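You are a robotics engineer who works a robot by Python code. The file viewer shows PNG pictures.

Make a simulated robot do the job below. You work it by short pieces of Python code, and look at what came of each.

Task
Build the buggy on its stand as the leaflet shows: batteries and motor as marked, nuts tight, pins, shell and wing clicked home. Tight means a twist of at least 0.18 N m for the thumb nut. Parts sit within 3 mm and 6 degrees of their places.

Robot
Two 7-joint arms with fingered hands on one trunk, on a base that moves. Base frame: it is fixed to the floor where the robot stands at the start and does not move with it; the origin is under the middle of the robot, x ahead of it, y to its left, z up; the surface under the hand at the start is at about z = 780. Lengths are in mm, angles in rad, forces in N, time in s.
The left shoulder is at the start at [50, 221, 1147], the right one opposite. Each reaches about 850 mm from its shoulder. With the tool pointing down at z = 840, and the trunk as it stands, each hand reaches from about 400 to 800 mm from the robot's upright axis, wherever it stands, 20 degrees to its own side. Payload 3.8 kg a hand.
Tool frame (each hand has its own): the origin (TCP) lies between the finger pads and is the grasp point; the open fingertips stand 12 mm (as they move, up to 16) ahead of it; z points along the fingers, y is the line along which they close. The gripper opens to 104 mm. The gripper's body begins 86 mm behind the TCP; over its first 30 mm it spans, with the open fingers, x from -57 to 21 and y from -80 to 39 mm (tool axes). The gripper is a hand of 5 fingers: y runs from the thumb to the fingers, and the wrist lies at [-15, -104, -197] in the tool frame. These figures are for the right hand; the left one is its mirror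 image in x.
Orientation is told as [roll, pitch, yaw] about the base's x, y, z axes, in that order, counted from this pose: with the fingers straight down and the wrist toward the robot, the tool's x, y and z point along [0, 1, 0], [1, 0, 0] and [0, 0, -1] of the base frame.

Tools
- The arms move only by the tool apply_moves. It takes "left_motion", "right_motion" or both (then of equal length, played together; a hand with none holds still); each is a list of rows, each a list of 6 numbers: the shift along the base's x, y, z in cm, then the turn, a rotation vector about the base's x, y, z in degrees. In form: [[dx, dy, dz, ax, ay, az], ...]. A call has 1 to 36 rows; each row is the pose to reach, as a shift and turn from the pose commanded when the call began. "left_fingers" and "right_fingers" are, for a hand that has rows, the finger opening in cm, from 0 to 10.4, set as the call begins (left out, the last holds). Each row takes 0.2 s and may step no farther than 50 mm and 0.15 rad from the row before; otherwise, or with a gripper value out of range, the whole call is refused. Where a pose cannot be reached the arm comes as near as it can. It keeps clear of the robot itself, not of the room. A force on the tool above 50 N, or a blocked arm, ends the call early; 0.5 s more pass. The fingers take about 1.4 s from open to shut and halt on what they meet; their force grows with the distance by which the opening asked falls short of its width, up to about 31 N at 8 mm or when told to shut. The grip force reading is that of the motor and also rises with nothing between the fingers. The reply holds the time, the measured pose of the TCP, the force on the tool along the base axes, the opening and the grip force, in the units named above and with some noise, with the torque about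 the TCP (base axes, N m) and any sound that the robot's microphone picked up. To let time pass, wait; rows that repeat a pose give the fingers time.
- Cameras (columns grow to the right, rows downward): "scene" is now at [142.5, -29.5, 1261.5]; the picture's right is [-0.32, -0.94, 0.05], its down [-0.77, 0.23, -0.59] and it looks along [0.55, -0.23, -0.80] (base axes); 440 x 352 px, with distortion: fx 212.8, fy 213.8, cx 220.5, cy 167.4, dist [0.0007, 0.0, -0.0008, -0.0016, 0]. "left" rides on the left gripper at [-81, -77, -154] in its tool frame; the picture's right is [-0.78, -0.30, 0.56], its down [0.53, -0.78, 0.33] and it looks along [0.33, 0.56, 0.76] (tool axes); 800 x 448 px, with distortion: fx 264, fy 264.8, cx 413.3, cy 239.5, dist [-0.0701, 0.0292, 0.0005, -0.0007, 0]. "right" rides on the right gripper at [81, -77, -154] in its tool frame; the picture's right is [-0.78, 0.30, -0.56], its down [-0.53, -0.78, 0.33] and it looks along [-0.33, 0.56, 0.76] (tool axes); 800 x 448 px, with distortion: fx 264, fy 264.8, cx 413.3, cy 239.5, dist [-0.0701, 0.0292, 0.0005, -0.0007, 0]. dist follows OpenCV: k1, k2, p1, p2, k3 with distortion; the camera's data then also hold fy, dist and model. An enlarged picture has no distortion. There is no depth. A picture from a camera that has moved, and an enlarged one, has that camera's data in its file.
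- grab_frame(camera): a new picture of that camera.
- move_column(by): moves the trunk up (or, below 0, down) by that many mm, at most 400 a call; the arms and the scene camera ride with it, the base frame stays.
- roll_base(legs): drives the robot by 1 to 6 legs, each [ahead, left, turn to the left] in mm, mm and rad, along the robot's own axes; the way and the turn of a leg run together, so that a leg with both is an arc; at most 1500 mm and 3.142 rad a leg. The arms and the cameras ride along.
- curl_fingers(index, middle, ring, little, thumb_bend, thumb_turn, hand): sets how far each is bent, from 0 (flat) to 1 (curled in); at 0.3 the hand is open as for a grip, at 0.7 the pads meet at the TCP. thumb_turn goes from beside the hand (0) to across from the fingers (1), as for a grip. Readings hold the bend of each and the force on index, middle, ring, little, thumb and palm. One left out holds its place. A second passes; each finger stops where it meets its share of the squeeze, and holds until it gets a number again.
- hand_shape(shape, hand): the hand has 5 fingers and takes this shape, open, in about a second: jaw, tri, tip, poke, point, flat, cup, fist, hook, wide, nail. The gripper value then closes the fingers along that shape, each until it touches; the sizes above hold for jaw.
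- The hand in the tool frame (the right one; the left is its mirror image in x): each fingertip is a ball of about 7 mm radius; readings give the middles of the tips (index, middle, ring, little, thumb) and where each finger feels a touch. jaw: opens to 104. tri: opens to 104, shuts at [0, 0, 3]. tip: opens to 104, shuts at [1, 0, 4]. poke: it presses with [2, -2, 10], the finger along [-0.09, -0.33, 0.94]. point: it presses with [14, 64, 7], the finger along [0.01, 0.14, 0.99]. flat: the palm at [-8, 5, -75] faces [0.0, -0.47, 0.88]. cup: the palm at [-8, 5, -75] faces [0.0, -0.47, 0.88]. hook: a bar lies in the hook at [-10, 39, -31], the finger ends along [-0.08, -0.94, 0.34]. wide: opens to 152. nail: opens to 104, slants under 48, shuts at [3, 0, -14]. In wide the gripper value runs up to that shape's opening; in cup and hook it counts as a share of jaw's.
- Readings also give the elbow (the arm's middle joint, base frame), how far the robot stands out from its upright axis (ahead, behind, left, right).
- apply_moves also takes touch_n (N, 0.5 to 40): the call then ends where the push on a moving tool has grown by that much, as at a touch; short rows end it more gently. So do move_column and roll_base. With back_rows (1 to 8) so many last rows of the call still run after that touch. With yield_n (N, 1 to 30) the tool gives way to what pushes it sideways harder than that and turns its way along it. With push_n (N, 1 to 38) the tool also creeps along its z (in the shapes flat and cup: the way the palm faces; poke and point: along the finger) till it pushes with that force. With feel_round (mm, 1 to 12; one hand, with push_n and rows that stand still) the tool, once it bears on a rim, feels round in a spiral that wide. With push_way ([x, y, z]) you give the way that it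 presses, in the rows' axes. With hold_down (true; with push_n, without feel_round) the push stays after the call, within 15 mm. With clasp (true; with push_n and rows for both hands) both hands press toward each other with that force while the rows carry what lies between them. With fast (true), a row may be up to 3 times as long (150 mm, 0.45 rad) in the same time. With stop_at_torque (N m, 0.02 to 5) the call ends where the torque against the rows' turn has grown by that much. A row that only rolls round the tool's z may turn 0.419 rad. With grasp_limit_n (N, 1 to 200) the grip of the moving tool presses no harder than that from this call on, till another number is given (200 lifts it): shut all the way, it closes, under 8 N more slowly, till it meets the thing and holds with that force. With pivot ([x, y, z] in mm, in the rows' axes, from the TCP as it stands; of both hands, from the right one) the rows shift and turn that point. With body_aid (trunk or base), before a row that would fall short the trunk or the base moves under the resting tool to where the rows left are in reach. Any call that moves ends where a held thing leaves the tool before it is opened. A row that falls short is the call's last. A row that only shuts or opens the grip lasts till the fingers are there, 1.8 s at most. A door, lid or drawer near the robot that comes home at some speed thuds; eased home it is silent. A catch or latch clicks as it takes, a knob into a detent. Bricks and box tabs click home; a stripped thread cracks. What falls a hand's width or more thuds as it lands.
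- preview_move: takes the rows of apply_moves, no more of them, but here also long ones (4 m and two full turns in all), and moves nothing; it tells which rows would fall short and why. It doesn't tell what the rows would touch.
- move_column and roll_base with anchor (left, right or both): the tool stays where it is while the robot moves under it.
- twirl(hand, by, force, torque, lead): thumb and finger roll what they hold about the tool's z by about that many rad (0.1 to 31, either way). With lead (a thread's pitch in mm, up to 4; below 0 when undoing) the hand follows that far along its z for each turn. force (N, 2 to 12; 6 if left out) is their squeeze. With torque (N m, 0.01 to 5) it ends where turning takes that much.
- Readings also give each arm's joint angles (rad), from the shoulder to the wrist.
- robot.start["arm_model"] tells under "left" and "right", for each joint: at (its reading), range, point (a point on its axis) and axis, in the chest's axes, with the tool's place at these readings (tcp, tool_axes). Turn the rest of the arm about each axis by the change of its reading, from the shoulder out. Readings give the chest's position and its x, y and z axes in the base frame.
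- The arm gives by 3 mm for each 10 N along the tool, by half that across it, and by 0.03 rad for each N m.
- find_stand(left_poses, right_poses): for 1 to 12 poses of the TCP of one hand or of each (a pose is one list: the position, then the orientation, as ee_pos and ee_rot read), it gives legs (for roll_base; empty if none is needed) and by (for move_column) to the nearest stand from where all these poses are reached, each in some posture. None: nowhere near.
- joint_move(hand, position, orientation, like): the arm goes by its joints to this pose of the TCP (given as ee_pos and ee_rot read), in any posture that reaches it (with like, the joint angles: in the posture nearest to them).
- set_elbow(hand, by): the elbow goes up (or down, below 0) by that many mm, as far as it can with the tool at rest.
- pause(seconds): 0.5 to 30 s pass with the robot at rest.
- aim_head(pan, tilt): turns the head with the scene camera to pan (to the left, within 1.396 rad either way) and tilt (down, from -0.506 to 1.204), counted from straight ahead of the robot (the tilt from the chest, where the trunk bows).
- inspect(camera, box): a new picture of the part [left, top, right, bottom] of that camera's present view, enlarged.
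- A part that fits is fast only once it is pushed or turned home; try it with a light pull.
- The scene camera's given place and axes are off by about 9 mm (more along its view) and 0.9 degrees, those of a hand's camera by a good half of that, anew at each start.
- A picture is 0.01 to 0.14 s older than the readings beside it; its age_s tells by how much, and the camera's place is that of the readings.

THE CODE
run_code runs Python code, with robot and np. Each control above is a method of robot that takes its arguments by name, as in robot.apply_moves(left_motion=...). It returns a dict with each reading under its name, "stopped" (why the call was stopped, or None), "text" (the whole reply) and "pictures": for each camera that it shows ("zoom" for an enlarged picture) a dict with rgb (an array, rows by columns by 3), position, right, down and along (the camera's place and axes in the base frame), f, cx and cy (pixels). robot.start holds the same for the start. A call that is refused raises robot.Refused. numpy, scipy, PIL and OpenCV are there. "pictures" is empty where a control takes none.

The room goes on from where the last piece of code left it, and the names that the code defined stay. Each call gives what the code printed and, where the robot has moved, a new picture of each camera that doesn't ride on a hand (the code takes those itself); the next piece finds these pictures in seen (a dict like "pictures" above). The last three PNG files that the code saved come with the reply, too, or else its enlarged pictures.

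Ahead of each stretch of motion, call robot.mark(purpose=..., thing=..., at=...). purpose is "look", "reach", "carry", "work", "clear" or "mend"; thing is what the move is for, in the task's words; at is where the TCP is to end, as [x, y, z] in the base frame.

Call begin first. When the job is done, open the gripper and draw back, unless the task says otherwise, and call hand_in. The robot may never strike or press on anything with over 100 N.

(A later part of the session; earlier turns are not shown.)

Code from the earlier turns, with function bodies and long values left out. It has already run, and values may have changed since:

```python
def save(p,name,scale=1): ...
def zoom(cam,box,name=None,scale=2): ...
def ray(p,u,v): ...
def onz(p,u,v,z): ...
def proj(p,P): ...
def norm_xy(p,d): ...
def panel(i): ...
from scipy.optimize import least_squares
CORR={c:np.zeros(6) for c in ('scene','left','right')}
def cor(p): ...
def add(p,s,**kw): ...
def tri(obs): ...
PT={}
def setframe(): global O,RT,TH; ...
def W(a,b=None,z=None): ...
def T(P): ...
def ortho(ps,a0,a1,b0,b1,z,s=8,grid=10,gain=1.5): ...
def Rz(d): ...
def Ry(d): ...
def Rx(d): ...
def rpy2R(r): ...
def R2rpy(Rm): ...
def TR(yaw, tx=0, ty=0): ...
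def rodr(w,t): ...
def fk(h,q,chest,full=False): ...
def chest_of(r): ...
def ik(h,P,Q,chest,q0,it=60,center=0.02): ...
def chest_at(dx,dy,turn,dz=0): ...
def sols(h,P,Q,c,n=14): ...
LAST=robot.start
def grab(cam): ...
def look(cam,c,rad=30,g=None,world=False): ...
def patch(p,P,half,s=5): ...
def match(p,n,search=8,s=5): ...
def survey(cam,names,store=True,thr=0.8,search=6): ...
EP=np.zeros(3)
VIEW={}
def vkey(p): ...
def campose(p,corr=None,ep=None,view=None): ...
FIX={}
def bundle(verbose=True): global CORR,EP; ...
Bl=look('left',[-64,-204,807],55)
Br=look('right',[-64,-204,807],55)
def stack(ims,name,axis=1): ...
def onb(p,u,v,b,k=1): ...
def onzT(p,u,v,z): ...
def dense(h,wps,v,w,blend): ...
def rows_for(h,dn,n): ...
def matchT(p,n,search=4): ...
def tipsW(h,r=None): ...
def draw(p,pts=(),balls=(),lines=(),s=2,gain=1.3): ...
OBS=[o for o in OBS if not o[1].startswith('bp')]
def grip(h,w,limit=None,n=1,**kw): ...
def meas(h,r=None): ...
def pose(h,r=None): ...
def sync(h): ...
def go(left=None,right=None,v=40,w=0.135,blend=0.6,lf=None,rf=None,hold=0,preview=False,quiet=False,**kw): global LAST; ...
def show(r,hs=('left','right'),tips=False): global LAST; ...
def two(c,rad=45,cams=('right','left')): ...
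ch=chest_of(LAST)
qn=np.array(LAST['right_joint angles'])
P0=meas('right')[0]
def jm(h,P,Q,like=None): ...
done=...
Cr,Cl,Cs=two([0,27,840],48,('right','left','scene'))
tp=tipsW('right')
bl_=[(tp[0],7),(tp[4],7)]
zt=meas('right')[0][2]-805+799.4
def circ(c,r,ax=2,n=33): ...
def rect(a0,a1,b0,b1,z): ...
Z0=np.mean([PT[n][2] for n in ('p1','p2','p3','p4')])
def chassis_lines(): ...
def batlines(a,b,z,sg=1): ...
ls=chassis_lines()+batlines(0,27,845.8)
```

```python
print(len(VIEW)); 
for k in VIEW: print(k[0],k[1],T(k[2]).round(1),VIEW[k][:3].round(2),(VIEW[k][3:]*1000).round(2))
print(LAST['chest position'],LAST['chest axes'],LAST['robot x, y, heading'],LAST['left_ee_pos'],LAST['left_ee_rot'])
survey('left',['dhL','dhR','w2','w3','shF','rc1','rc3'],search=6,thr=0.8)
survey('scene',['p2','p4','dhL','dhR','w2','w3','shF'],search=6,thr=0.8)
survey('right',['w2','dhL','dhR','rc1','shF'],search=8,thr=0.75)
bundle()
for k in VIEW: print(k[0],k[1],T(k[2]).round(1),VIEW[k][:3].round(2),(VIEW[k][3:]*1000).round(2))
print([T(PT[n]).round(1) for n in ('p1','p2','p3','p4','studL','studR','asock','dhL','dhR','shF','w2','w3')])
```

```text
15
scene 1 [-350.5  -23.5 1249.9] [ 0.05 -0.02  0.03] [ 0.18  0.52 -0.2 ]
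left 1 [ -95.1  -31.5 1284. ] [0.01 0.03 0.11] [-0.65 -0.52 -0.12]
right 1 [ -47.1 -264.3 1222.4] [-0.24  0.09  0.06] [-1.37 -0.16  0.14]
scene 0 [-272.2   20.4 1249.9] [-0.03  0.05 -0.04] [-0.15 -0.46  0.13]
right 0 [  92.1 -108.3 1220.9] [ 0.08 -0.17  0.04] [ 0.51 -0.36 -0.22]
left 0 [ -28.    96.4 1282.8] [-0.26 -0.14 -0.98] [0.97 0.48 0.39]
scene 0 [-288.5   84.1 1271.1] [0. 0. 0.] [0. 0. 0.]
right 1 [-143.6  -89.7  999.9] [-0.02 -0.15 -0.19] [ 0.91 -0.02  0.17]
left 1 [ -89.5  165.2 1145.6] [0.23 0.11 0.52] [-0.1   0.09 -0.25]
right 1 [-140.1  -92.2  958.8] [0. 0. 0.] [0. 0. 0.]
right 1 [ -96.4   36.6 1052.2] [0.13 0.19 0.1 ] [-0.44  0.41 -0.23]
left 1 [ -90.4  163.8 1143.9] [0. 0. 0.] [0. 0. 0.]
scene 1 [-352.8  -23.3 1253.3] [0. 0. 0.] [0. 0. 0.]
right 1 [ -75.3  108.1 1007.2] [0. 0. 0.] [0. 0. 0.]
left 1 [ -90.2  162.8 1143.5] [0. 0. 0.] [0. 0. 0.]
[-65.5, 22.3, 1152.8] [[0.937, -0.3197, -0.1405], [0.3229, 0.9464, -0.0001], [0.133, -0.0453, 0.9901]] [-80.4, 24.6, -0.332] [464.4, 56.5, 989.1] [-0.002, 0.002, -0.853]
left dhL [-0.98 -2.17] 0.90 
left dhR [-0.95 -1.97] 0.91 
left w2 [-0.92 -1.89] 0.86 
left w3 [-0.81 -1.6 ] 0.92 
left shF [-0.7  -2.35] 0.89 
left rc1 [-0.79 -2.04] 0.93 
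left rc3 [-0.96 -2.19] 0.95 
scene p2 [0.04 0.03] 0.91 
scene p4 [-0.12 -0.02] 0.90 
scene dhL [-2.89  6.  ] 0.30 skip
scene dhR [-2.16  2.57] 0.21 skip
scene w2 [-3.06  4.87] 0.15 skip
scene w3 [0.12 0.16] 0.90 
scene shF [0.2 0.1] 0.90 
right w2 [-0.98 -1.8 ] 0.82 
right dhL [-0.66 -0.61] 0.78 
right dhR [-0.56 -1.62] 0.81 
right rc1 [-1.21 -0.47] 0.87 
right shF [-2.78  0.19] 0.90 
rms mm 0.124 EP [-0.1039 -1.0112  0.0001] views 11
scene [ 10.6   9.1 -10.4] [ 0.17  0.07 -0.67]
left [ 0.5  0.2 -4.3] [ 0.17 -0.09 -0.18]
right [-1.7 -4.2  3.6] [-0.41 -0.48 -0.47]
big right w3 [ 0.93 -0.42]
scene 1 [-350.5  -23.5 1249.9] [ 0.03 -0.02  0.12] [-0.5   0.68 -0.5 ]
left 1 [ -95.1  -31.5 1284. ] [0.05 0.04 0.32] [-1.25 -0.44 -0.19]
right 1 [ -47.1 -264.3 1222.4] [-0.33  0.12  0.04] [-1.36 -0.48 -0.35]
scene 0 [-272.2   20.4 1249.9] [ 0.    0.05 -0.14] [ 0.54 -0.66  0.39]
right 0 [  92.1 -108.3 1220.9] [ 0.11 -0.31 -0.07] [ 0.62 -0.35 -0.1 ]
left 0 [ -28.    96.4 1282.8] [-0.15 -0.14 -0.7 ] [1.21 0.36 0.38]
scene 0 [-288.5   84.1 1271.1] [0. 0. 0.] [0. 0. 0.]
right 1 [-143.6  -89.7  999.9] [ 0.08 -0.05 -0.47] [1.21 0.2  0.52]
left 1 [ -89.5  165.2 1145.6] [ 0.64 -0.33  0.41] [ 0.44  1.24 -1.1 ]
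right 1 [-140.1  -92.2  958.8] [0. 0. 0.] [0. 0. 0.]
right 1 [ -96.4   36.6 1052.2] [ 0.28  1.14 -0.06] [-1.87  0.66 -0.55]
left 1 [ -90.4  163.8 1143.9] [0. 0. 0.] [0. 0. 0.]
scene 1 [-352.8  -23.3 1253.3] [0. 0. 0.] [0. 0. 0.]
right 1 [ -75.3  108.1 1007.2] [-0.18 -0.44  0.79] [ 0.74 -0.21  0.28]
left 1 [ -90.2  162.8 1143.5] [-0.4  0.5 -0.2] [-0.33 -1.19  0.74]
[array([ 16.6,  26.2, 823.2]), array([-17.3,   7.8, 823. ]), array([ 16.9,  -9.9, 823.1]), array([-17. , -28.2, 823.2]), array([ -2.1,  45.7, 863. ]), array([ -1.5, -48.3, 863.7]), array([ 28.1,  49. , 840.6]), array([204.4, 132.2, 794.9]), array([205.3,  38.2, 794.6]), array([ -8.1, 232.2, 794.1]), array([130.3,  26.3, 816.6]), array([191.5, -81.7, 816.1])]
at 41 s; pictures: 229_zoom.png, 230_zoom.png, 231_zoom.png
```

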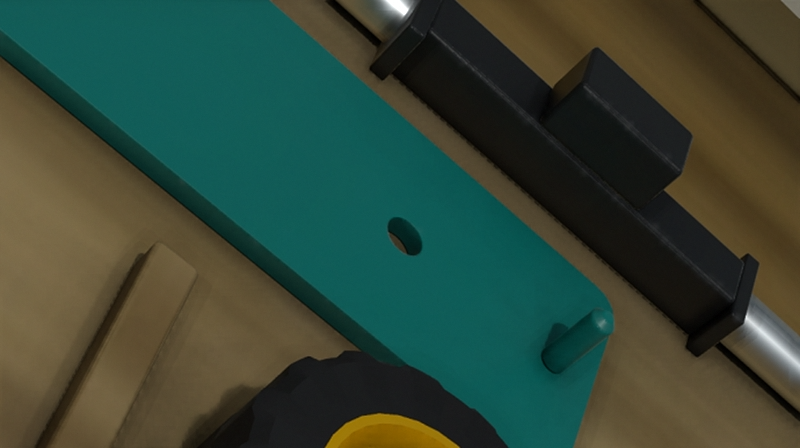

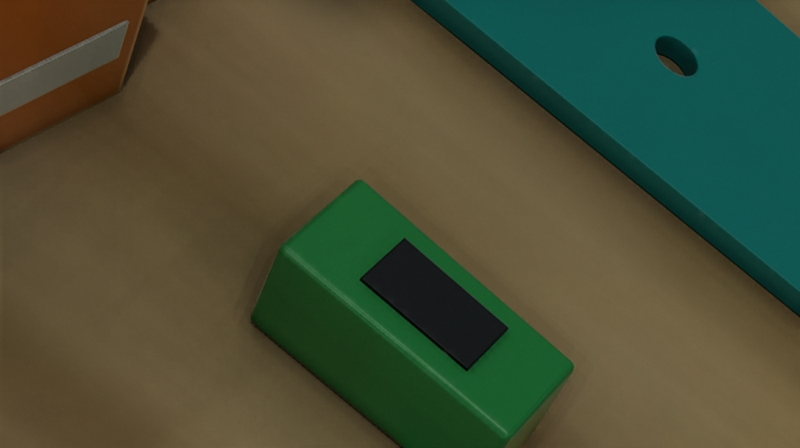

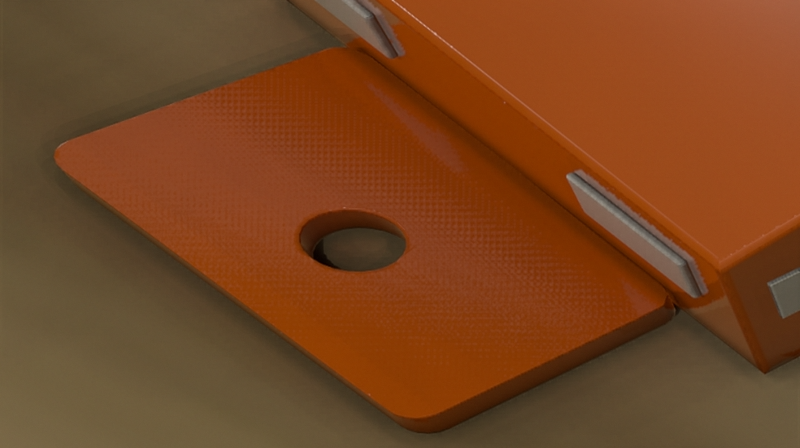

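```python
VS={'scene':[.4,.4,.4,.001,.001,.001],'left':[.9,.9,.9,.002,.002,.002],'right':[.9,.9,.9,.002,.002,.002]}
LEVEL=[('p1','p2'),('p1','p3'),('p1','p4'),('studL','studR'),('dhL','dhR'),('w2','w3'),('pin1','pin4'),('nut1','nut2'),('ax1L','ax2R'),('shF','shR'),('ax1L','ax1R')]
def bundle(verbose=True):
    global CORR,EP
    names=sorted({o[1] for o in OBS})
    names=[n for n in names if n in FIX or len({vkey(o[0]) for o in OBS if o[1]==n})>1]
    ob=[o for o in OBS if o[1] in names]; views=list({vkey(o[0]):0 for o in ob})
    X0=np.array([PT[n] if n in PT else tri([(o[0],o[2],o[3]) for o in ob if o[1]==n]) for n in names])
    cams=['scene','left','right']
    sig=np.r_[[5,5,8,.01,.01,.01],[3,3,4,.006,.006,.006],[3,3,4,.006,.006,.006],[2,2,.003],np.concatenate([VS[k[0]] for k in views])]
    nv=len(sig); ni=np.array([names.index(o[1]) for o in ob]); vi=np.array([views.index(vkey(o[0])) for o in ob])
    xy=np.array([[(u-p['cx'])/p['f'],(v-p['cy'])/p['f']] for p,n,u,v in ob])
    rep={vkey(o[0]):o[0] for o in ob}
    fx=[(names.index(n),)+FIX[n] for n in FIX if n in names]
    lv=np.array([(names.index(a),names.index(b)) for a,b in LEVEL])
    def res(x):
        corr={c:x[6*i:6*i+6] for i,c in enumerate(cams)}; view={k:x[21+6*i:27+6*i] for i,k in enumerate(views)}
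        ps=[campose(rep[k],corr,x[18:21],view) for k in views]
        o=np.array([a for a,b in ps])[vi]; Rm=np.array([b for a,b in ps])[vi]; X=x[nv:].reshape(-1,3)
        c=np.einsum('nij,ni->nj',Rm,X[ni]-o)
        e=(c[:,:2]-xy*c[:,2:])/0.2
        return np.r_[e.ravel(),x[:nv]/sig,np.ravel([(X[i]-P)/s for i,P,s in fx]),(X[lv[:,0],2]-X[lv[:,1],2])/0.3]
    x0=np.r_[np.concatenate([CORR[c] for c in cams]),EP,np.concatenate([VIEW[k] for k in views]),X0.ravel()]
    s=least_squares(res,x0,x_scale='jac',loss='soft_l1',f_scale=2.0,max_nfev=25)
    CORR={c:s.x[6*i:6*i+6] for i,c in enumerate(cams)}; EP=s.x[18:21]
    for i,k in enumerate(views): VIEW[k]=s.x[21+6*i:27+6*i]
    for n,X in zip(names,s.x[nv:].reshape(-1,3)): PT[n]=X
    r=s.fun[:2*len(ob)].reshape(-1,2)*0.2
    if verbose:
        print('rms mm',np.sqrt((r**2).mean()).round(3),'EP',EP.round(4),'views',len(views))
        for c in cams: print(c,CORR[c][:3].round(1),np.degrees(CORR[c][3:]).round(2))
        for o,e in zip(ob,r):
            if np.hypot(*e)>0.7: print('big',o[0]['cam'],o[1],e.round(2))
bundle(); setframe(); print(O,np.degrees(TH))
for n in PT: print(n,T(PT[n]).round(1),end='; ')
Z0=np.mean([PT[n][2] for n in ('p1','p2','p3','p4')]); print('\n',Z0,meas('right')[0])
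def chassis_lines():
    return [circ([0,47.1,Z0+40],2.2),circ([0,-47.1,Z0+40],2.2),circ(T(PT['asock']),2.6),circ([0,47.1,Z0],6),rect(26.6,29.2,-37.5,37.5,Z0+8),rect(-26.6,-29.2,-37.5,37.5,Z0+8)]
tp=tipsW('right'); bl_=[(tp[0],7),(tp[4],7)]
ls=chassis_lines()+batlines(1.5,28.5,845)
stack([draw(p,pts=[PT[n] for n in ('p1','p2','p3','p4')],balls=bl_,lines=ls,s=1.8) for p in (Cr,Cl)],'a.png',0)
draw(Cs,lines=ls,balls=bl_,s=2.5).save('b.png')
```

```text
rms mm 0.112 EP [ 0.0641 -0.961  -0.0001] views 11
scene [  9.1   9.4 -10.6] [ 0.22  0.24 -0.59]
left [ 0.3  0.8 -4. ] [ 0.35 -0.04 -0.13]
right [-1.9 -4.3  3.2] [-0.49 -0.34 -0.38]
big right w3 [ 0.78 -0.4 ]
[ 383.73049681 -124.15931088    0.        ] -18.558700532259415
ahole [ 190.6 -240.7  809.9]; asock [ 30.4  50.  840.6]; ax1L [249.7  88.9 801.7]; ax1R [249.7 -60.  801.7]; ax2L [123.8 -91.7 801.9]; ax2R [ 128.8 -240.9  801.7]; dhL [207.5 131.8 794.9]; dhR [207.6  37.8 794.8]; m1 [-17.1  27.1 823.5]; m2 [ 16.9   8.9 823.2]; m3 [-17.1  -9.  823.2]; m4 [ 16.9 -27.  823.3]; nut2 [  78.9 -147.8  802.9]; p1 [ 18.7  27.2 823.3]; p2 [-15.3   9.1 823.2]; p3 [ 18.8  -8.9 823.3]; p4 [-15.3 -26.8 823.3]; studL [  0.   47.1 863.5]; studR [ -0.  -47.1 863.8]; w2 [132.5  26.5 816.8]; w3 [192.7 -82.  816.7]; mo1 [ 193.3 -178.8  809.2]; mo2 [ 199.3 -197.6  809.3]; mo3 [ 184.4 -200.2  812.5]; mo4 [ 179.3 -182.9  812.3]; nut1 [-53.7 172.2 803. ]; pin1 [-84.8 260.  822.4]; pin2 [-85.  230.1 822.1]; pin3 [-85.1 199.8 822.6]; pin4 [-85.  169.9 822.4]; rc1 [130.3 142.5 806.3]; rc2 [128.3 126.6 805.9]; rc3 [118.6 127.7 805.9]; rc4 [120.3 143.6 806.7]; shF [ -4.3 233.4 793.8]; shR [152.7 201.7 793.9]; wg2 [ 233.5 -165.   847.5]; wg3 [ 145.8 -164.2  849.1]; wg4 [ 144.4 -128.9  849.5]; bp1 [ -48.9 -168.2  814.1]; bp2 [ -48.9 -195.1  814.9]; bp3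 [ -49.  -219.6  814.9]; bp4 [ -49.4 -242.8  814.2]; 
 823.2807645519022 [  3.8418711   29.30605797 851.4       ]
at 41 s; pictures: a.png, b.png
```

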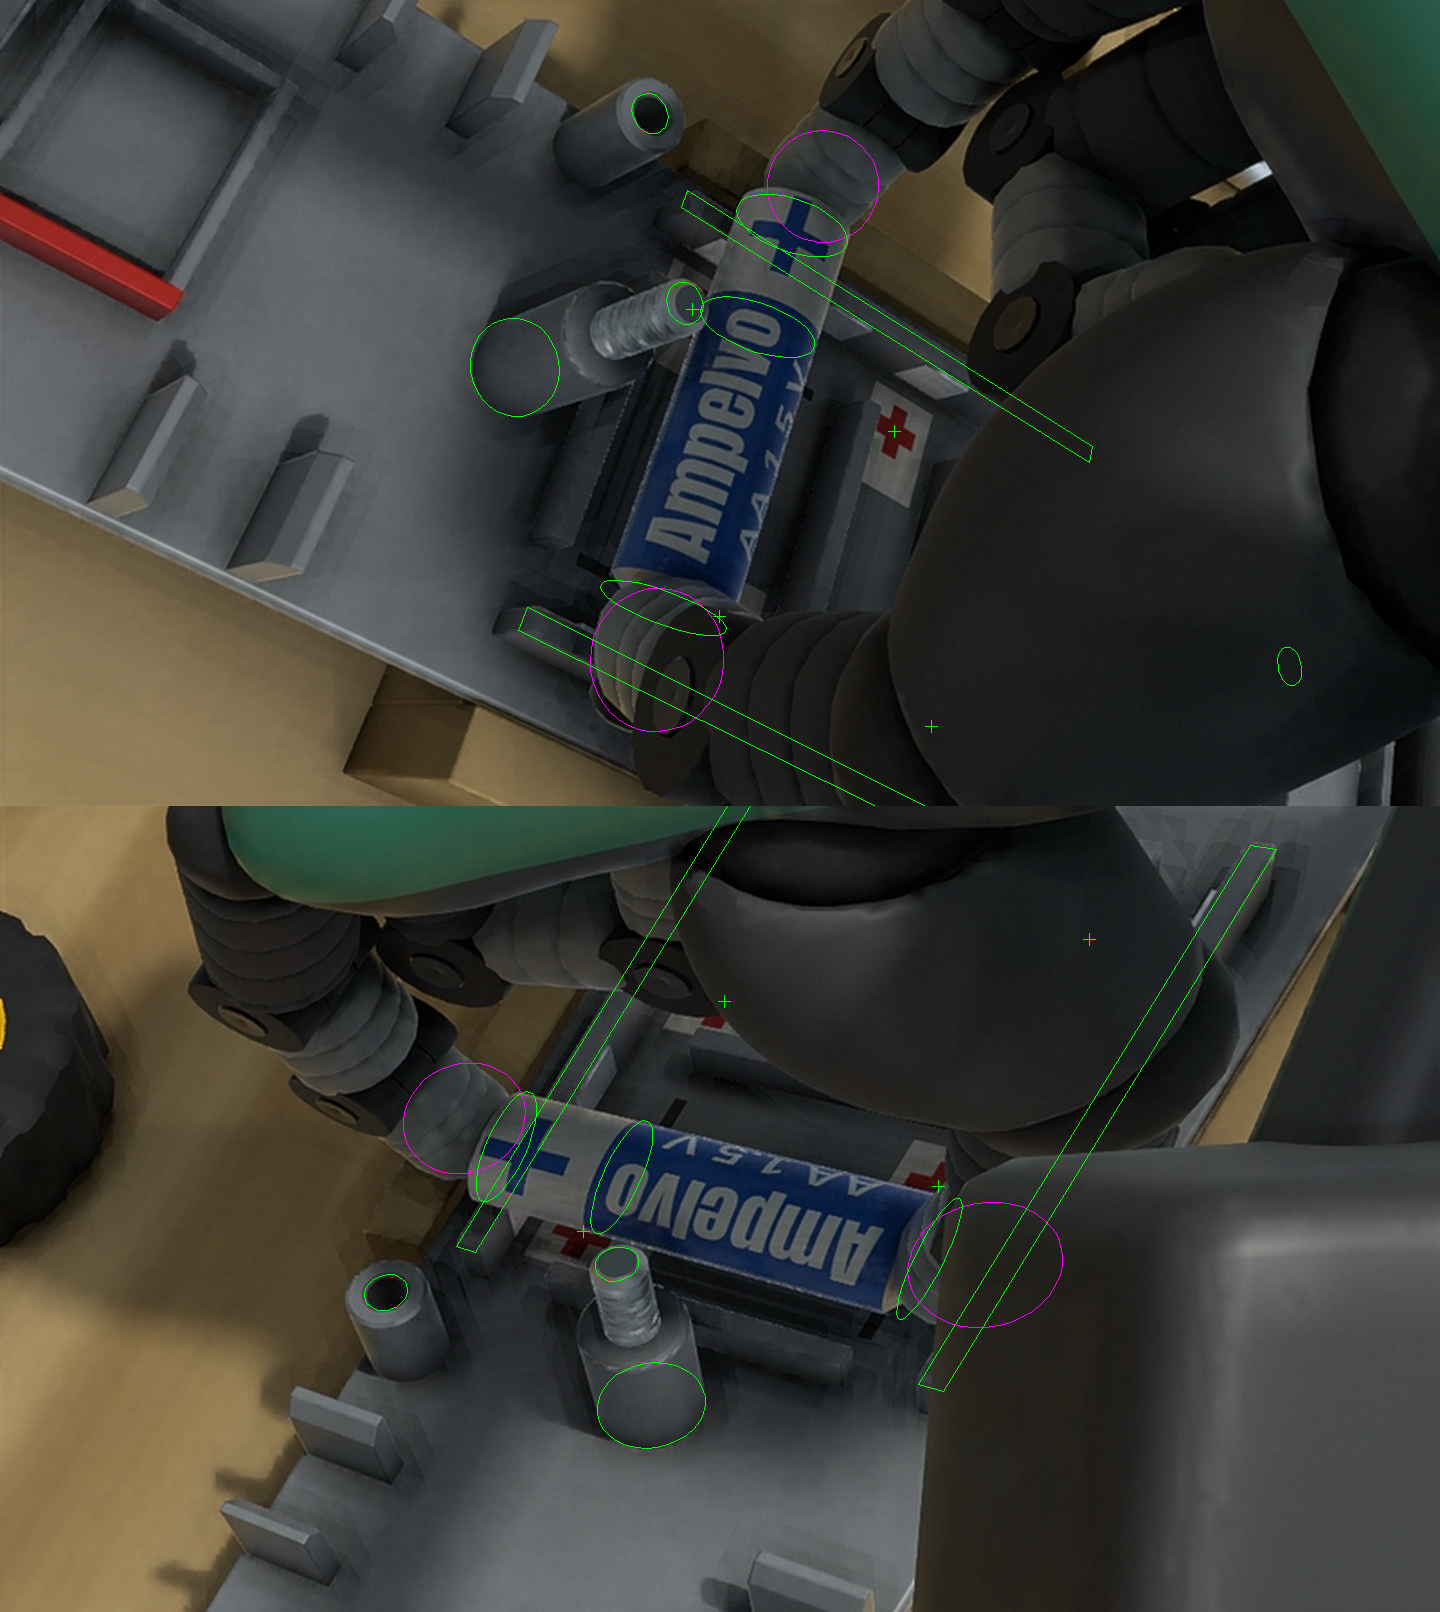

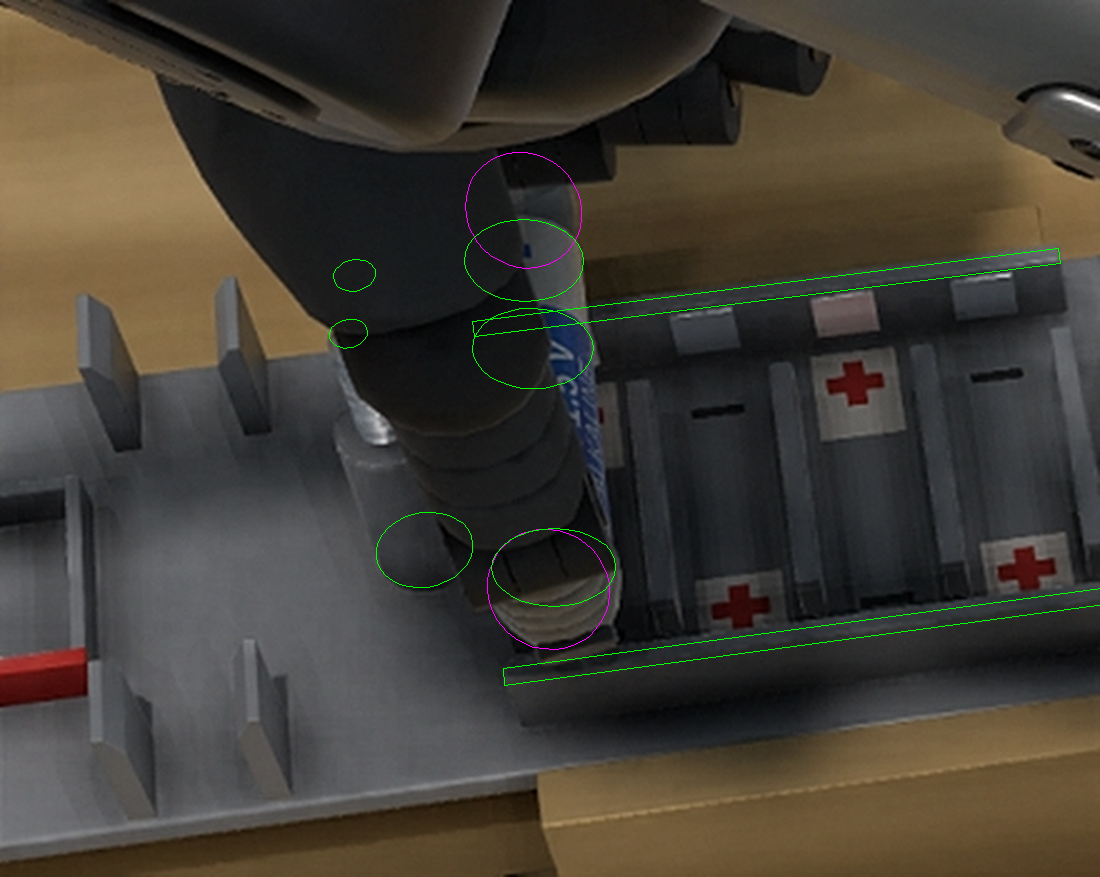

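```python
P=pose('right')[0]+[-2.3,-0.8,0]
r=go(right=[([P[0],P[1],847],TR(0),5),([P[0],P[1],835],TR(0),3)],touch_n=2.5)
Cr,Cl=two([0,27,835],42)
ls=chassis_lines()+batlines(0,27,meas('right')[0][2]-6)
stack([draw(p,lines=ls,s=1.8) for p in (Cr,Cl)],'a.png',0)
```

```text
t 42.5 stopped: stopped in row 6 (right hand): the force on the tool changed by as much as was asked; the commanded pose now lies on the row's line, as far along as the tool got
right T [  2.2  28.2 844.2] yaw 0.2 z [-0.002  0.003 -1.   ] F [0.1 0.  2. ] M [ 0.    0.02 -0.01] w 44.3 gf 9.9 ff [10.0, 0.0, 0.1, 0.0, 10.4, 0.0]
   q [ 0.85  0.24 -1.03  1.85  0.18 -1.66  1.05] el [-236. -273.  936.] tips [-1.6, 27.0, 3.5] [-0.7, -33.8, 3.2]
  > right_touch: [[-1.7, 22.8, 4.6], -, -, -, [0.4, -28.0, 3.4]]
  > stopped in row 6 (right hand): the force on the tool changed by as much as was asked; the commanded pose now lies on the row's line, as far along as the tool got
at 42 s; pictures: scene, a.png
```

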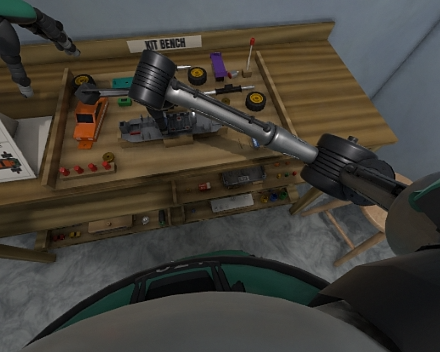

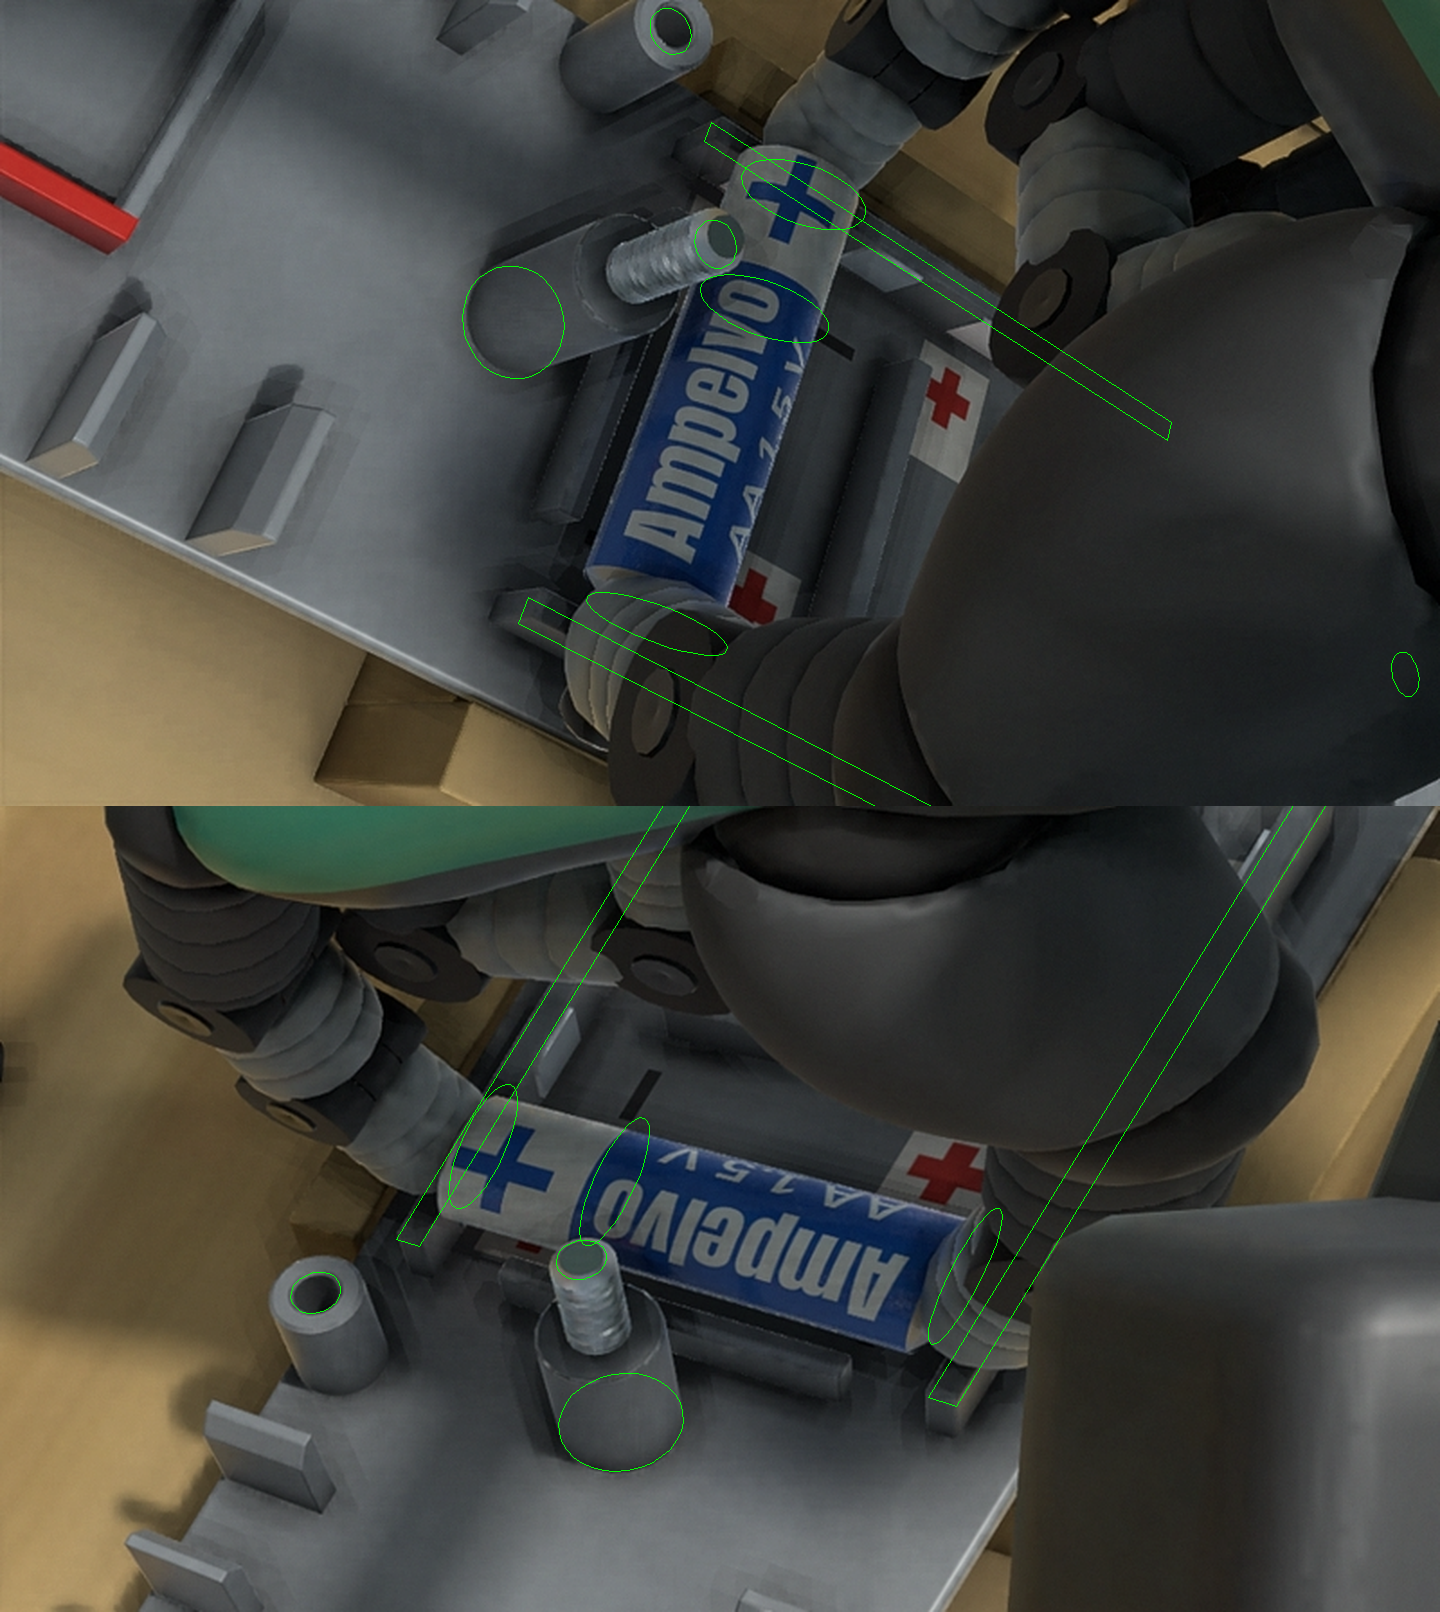

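```python
P=pose('right')[0]+[-1.6,-0.6,0]
r=go(right=[([P[0],P[1],P[2]+0.5],TR(0),1.2),([P[0],P[1],836],TR(0),2.5)],touch_n=3,blend=0.3)
Cr,Cl=two([0,27,835],42)
ls=chassis_lines()+batlines(0,27,meas('right')[0][2]-5.7)
stack([draw(p,lines=ls,s=1.8) for p in (Cr,Cl)],'a.png',0)
```

```text
t 44.0 stopped: stopped in row 5 (right hand): the force on the tool changed by as much as was asked; the commanded pose now lies on the row's line, as far along as the tool got
right T [  0.6  27.1 843. ] yaw -0.3 z [ 0.004 -0.003 -1.   ] F [0.3 0.1 1.5] M [ 0.04 -0.07 -0.03] w 44.2 gf 10.6 ff [11.8, 0.1, 0.0, 0.0, 9.5, 0.0]
   q [ 0.85  0.24 -1.03  1.86  0.17 -1.68  1.06] el [-236. -273.  936.] tips [-1.6, 27.0, 3.5] [-0.8, -32.4, 4.0]
  > right_touch: [[-1.2, 23.3, 4.2], -, -, -, [-0.8, -28.6, 3.1]]
  > stopped in row 5 (right hand): the force on the tool changed by as much as was asked; the commanded pose now lies on the row's line, as far along as the tool got
at 44 s; pictures: scene, a.png
```

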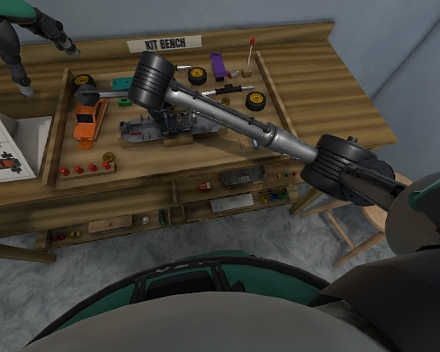

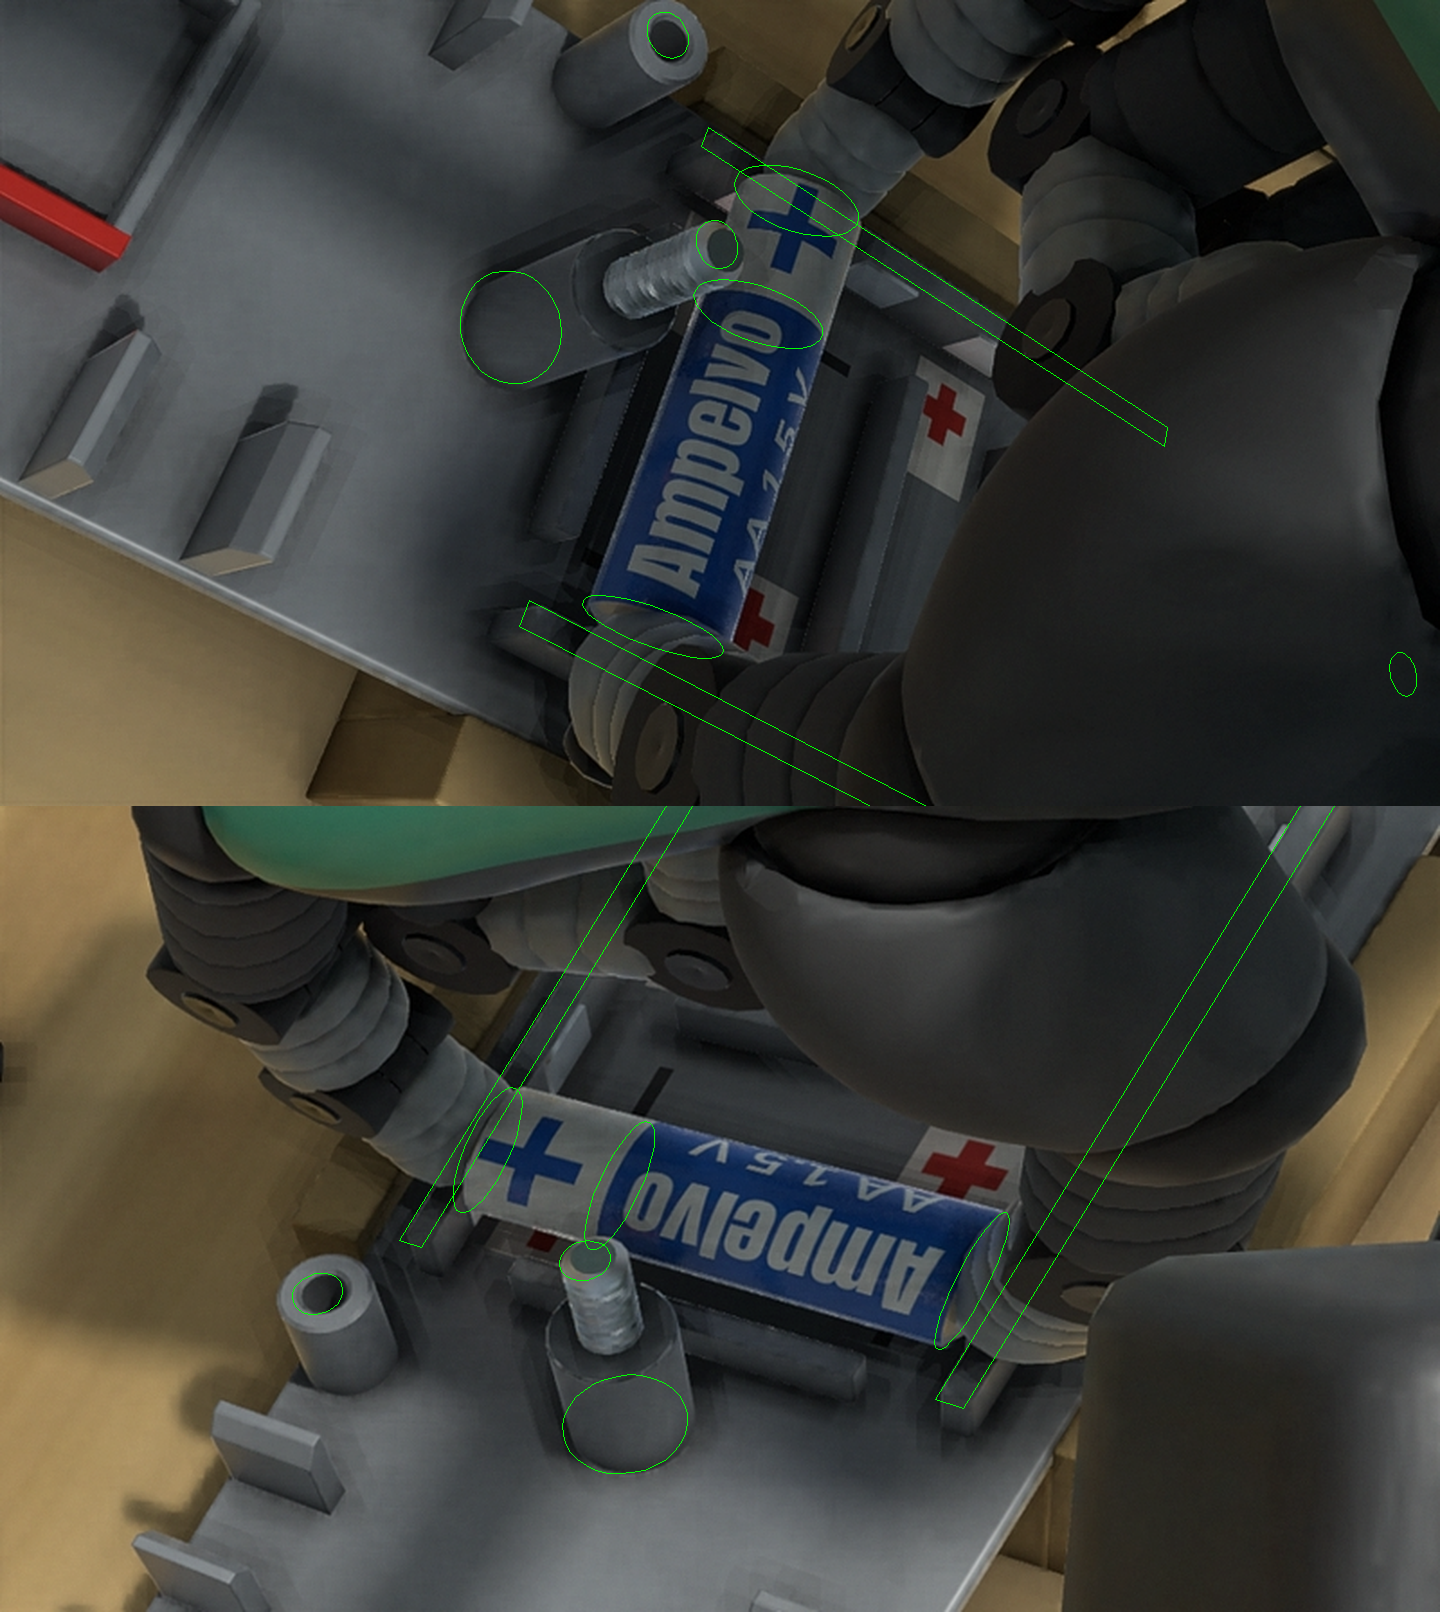

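```python
robot.mark(purpose='clear',thing='first battery',at=list(W(0,27,846).round()))
r=grip('right',58)
Cr,Cl=two([0,27,835],42)
ls=chassis_lines()+batlines(0,27,Z0+7.2)
stack([draw(p,lines=ls,s=1.8) for p in (Cr,Cl)],'a.png',0)
```

```text
t 45.5 stopped: None
right T [ -0.1  27.6 843.3] yaw -0.3 z [ 0.002 -0.003 -1.   ] F [ 0.6 -0.4  0.1] M [-0.03  0.04  0.03] w 58.3 gf 0.0 ff [0.0, 0.0, 0.0, 0.0, 0.0, 0.1]
   q [ 0.85  0.24 -1.03  1.86  0.17 -1.68  1.06] el [-236. -268.  937.] tips [0.6, 37.1, 4.0] [-0.1, -37.2, 2.7]
at 46 s; pictures: scene, a.png
```

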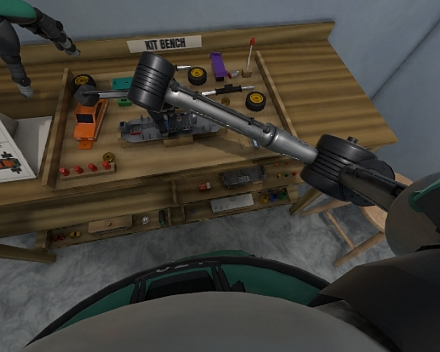

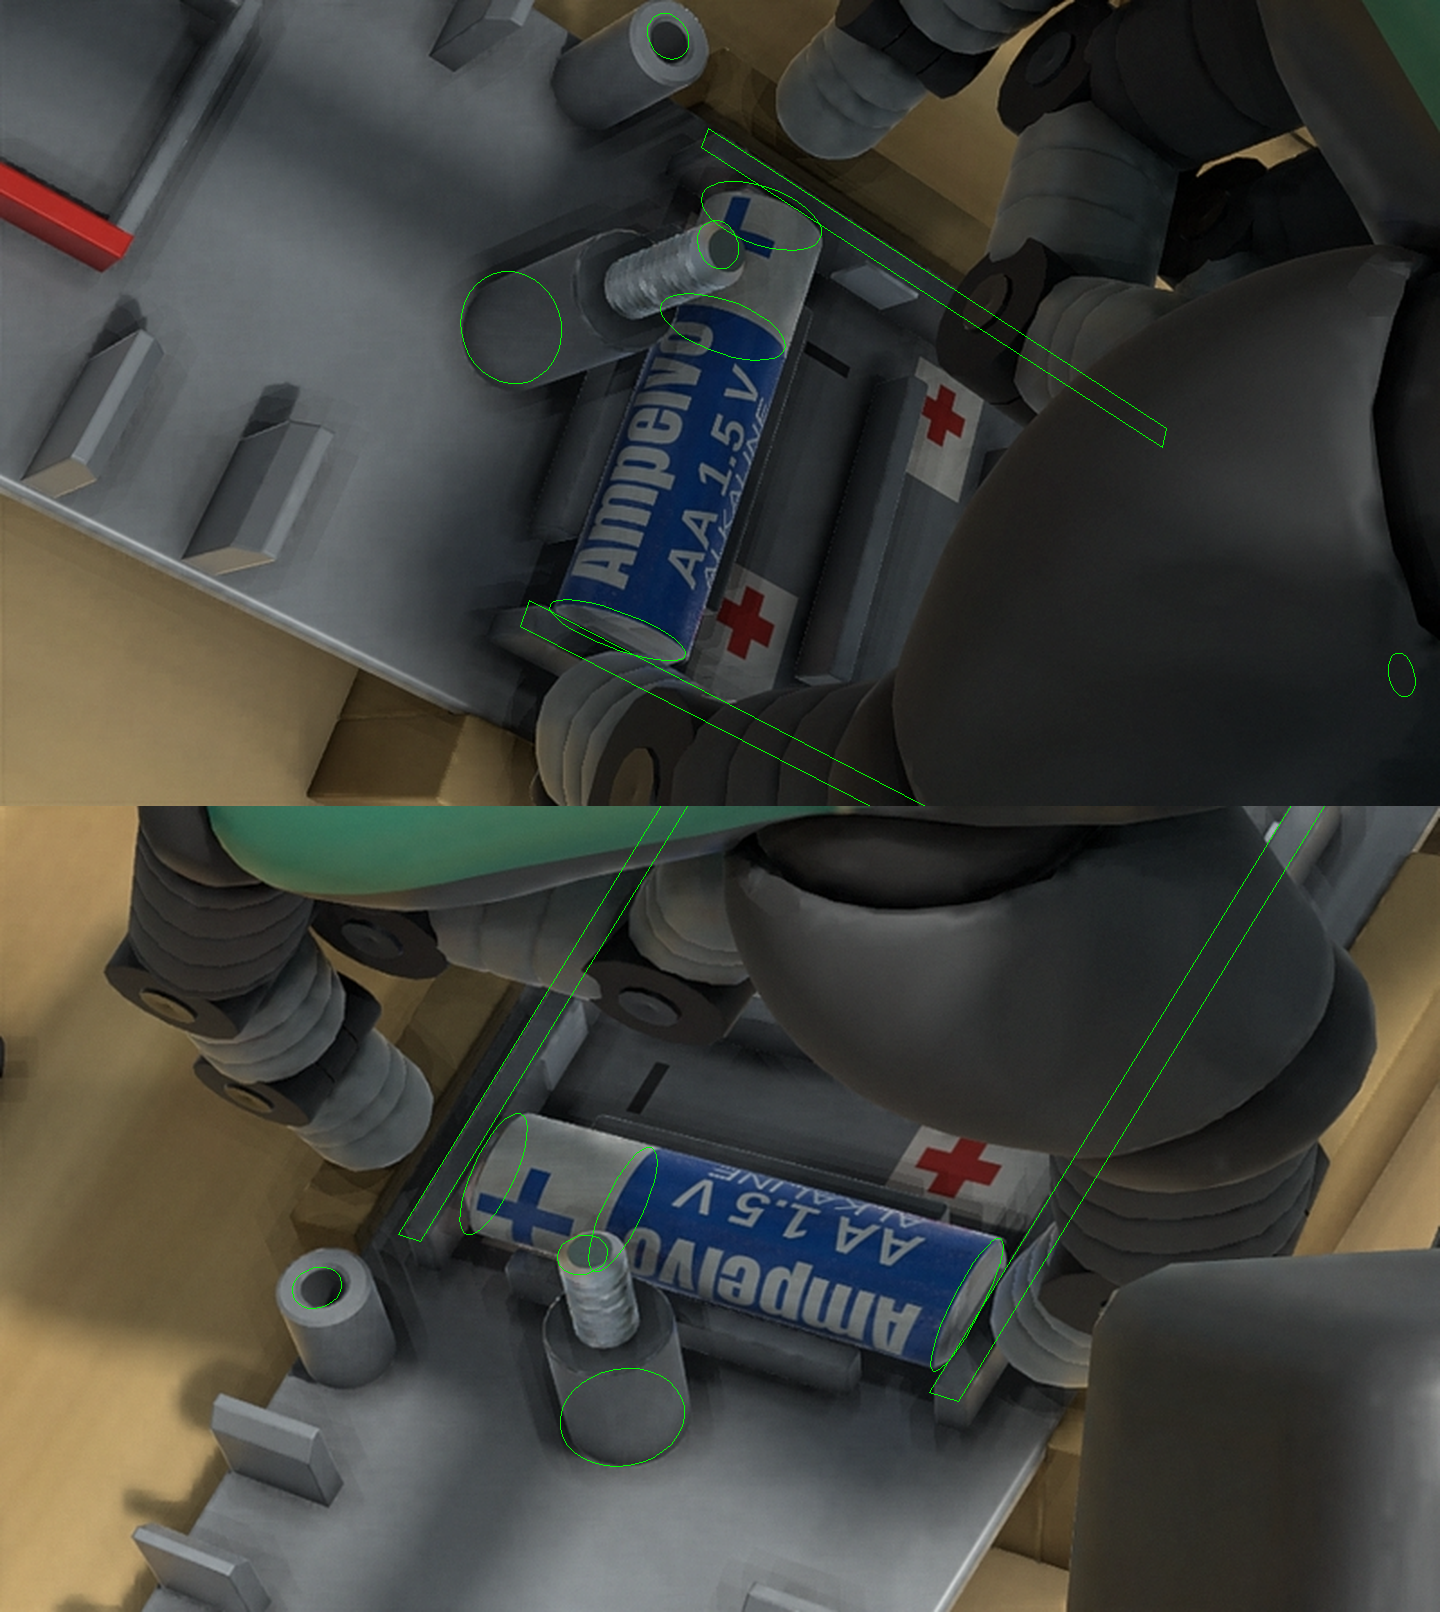

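```python
stack([ortho(p,-100,-30,-260,-180,799.3,s=9,grid=5) for p in (Bl,Br)],'a.png')
ch=chest_of(LAST)
for pos in ([-65,-220,806],[-65,-220,860],[0,9,900],[0,9,843],[0,-9,843]):
    for yaw in (180,):
        s=[x for x in sols('right',W(pos),TR(yaw),ch,16) if x[1][5]<0]; s.sort(key=lambda x:-x[0])
        print(pos,[(round(m,2),q.round(2),T(el).round()) for m,q,el in s[:1]])
```

```text
[-65, -220, 806] [(np.float64(0.25), array([ 1.52,  0.75, -1.72,  1.5 ,  1.89, -1.76, -2.39]), array([-206., -403., 1099.]))]
[-65, -220, 860] [(np.float64(0.2), array([ 1.66,  0.78, -1.76,  1.56,  1.99, -1.81, -2.35]), array([-207., -411., 1131.]))]
[0, 9, 900] [(np.float64(0.1), array([ 1.66, -0.02, -1.67,  0.78,  2.09, -1.91, -2.28]), array([-143., -190., 1131.]))]
[0, 9, 843] [(np.float64(0.12), array([ 1.52, -0.06, -1.59,  0.7 ,  1.9 , -1.89, -2.34]), array([-150., -179., 1092.]))]
[0, -9, 843] [(np.float64(0.15), array([ 1.56,  0.01, -1.67,  0.78,  1.99, -1.85, -2.34]), array([-146., -200., 1100.]))]
at 46 s; pictures: a.png
```

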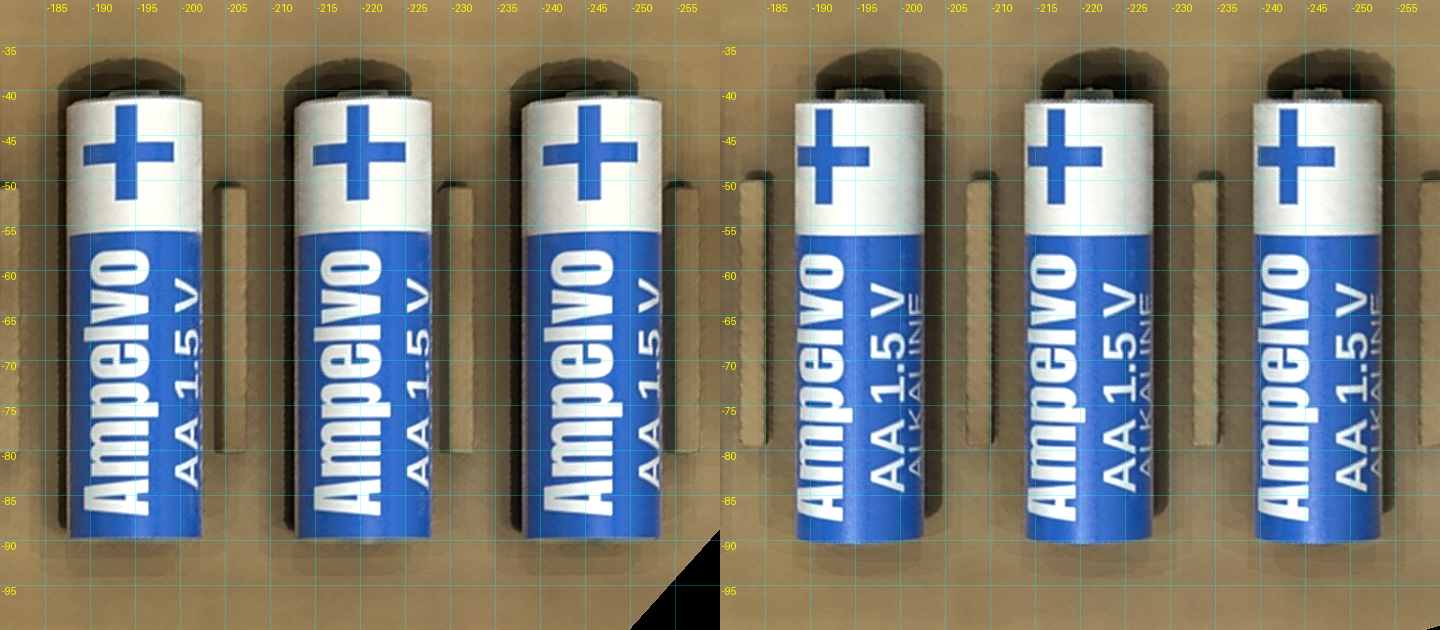

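```python
BATB=[-170,-195.3,-220.6,-245.9]; BATA=-65
robot.mark(purpose='reach',thing='second battery',at=list(W(BATA,BATB[1],806.5).round()))
P=pose('right')[0]
r=go(right=[([P[0],P[1],885],TR(0),25),([-20,-50,895],TR(0)),([BATA,-185,875],TR(0)),([BATA,BATB[1],835],TR(0),25),([BATA,BATB[1],806.5],TR(0),12)],rf=62,hold=1)
tp=tipsW('right'); bl_=[(tp[0],7),(tp[4],7)]
Cr,Cl=two([BATA,BATB[1],803],45)
stack([draw(p,balls=bl_,lines=batlines(BATA,BATB[1],799.3),s=1.5) for p in (Cr,Cl)],'a.png',0)
go(right=[([BATA,BATB[1],870],TR(5),25),([-45,-110,895],TR(100)),([-1,0,895],TR(178)),([-1,9,880],TR(180),25),([-1,9,850],TR(180),15)],preview=True)
```

```text
t 48.8 stopped: None
right T [ -66.8 -197.1  807.2] yaw 0.2 z [-0.004 -0.002 -1.   ] F [0.2 0.4 0.1] M [-0.   -0.02 -0.04] w 60.4 gf 0.1 ff [0.1, 0.1, 0.0, 0.0, 0.0, 0.0]
   q [ 0.3   1.   -0.6   2.33  0.38 -1.31  0.97] el [-382. -464.  982.] tips [0.6, 37.1, 4.0] [0.3, -38.6, 3.2]
30 rows; right hand would fall short: row 30 (row 30: joint 2, 3, 7 at its end (1 is at the shoulder); short by 1.0 mm and 0.942 rad; another posture of the arm reaches the last pose; with body_aid the robot looks for a place from which the rows are in reach)
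right fingertips at the last pose, as now bent (base frame): [[351.0, -104.0, 846.0], [391.0, -108.0, 898.0], [400.0, -94.0, 907.0], [404.0, -84.0, 913.0], [423.0, -128.0, 848.0]]
at 49 s; pictures: scene, a.png
```

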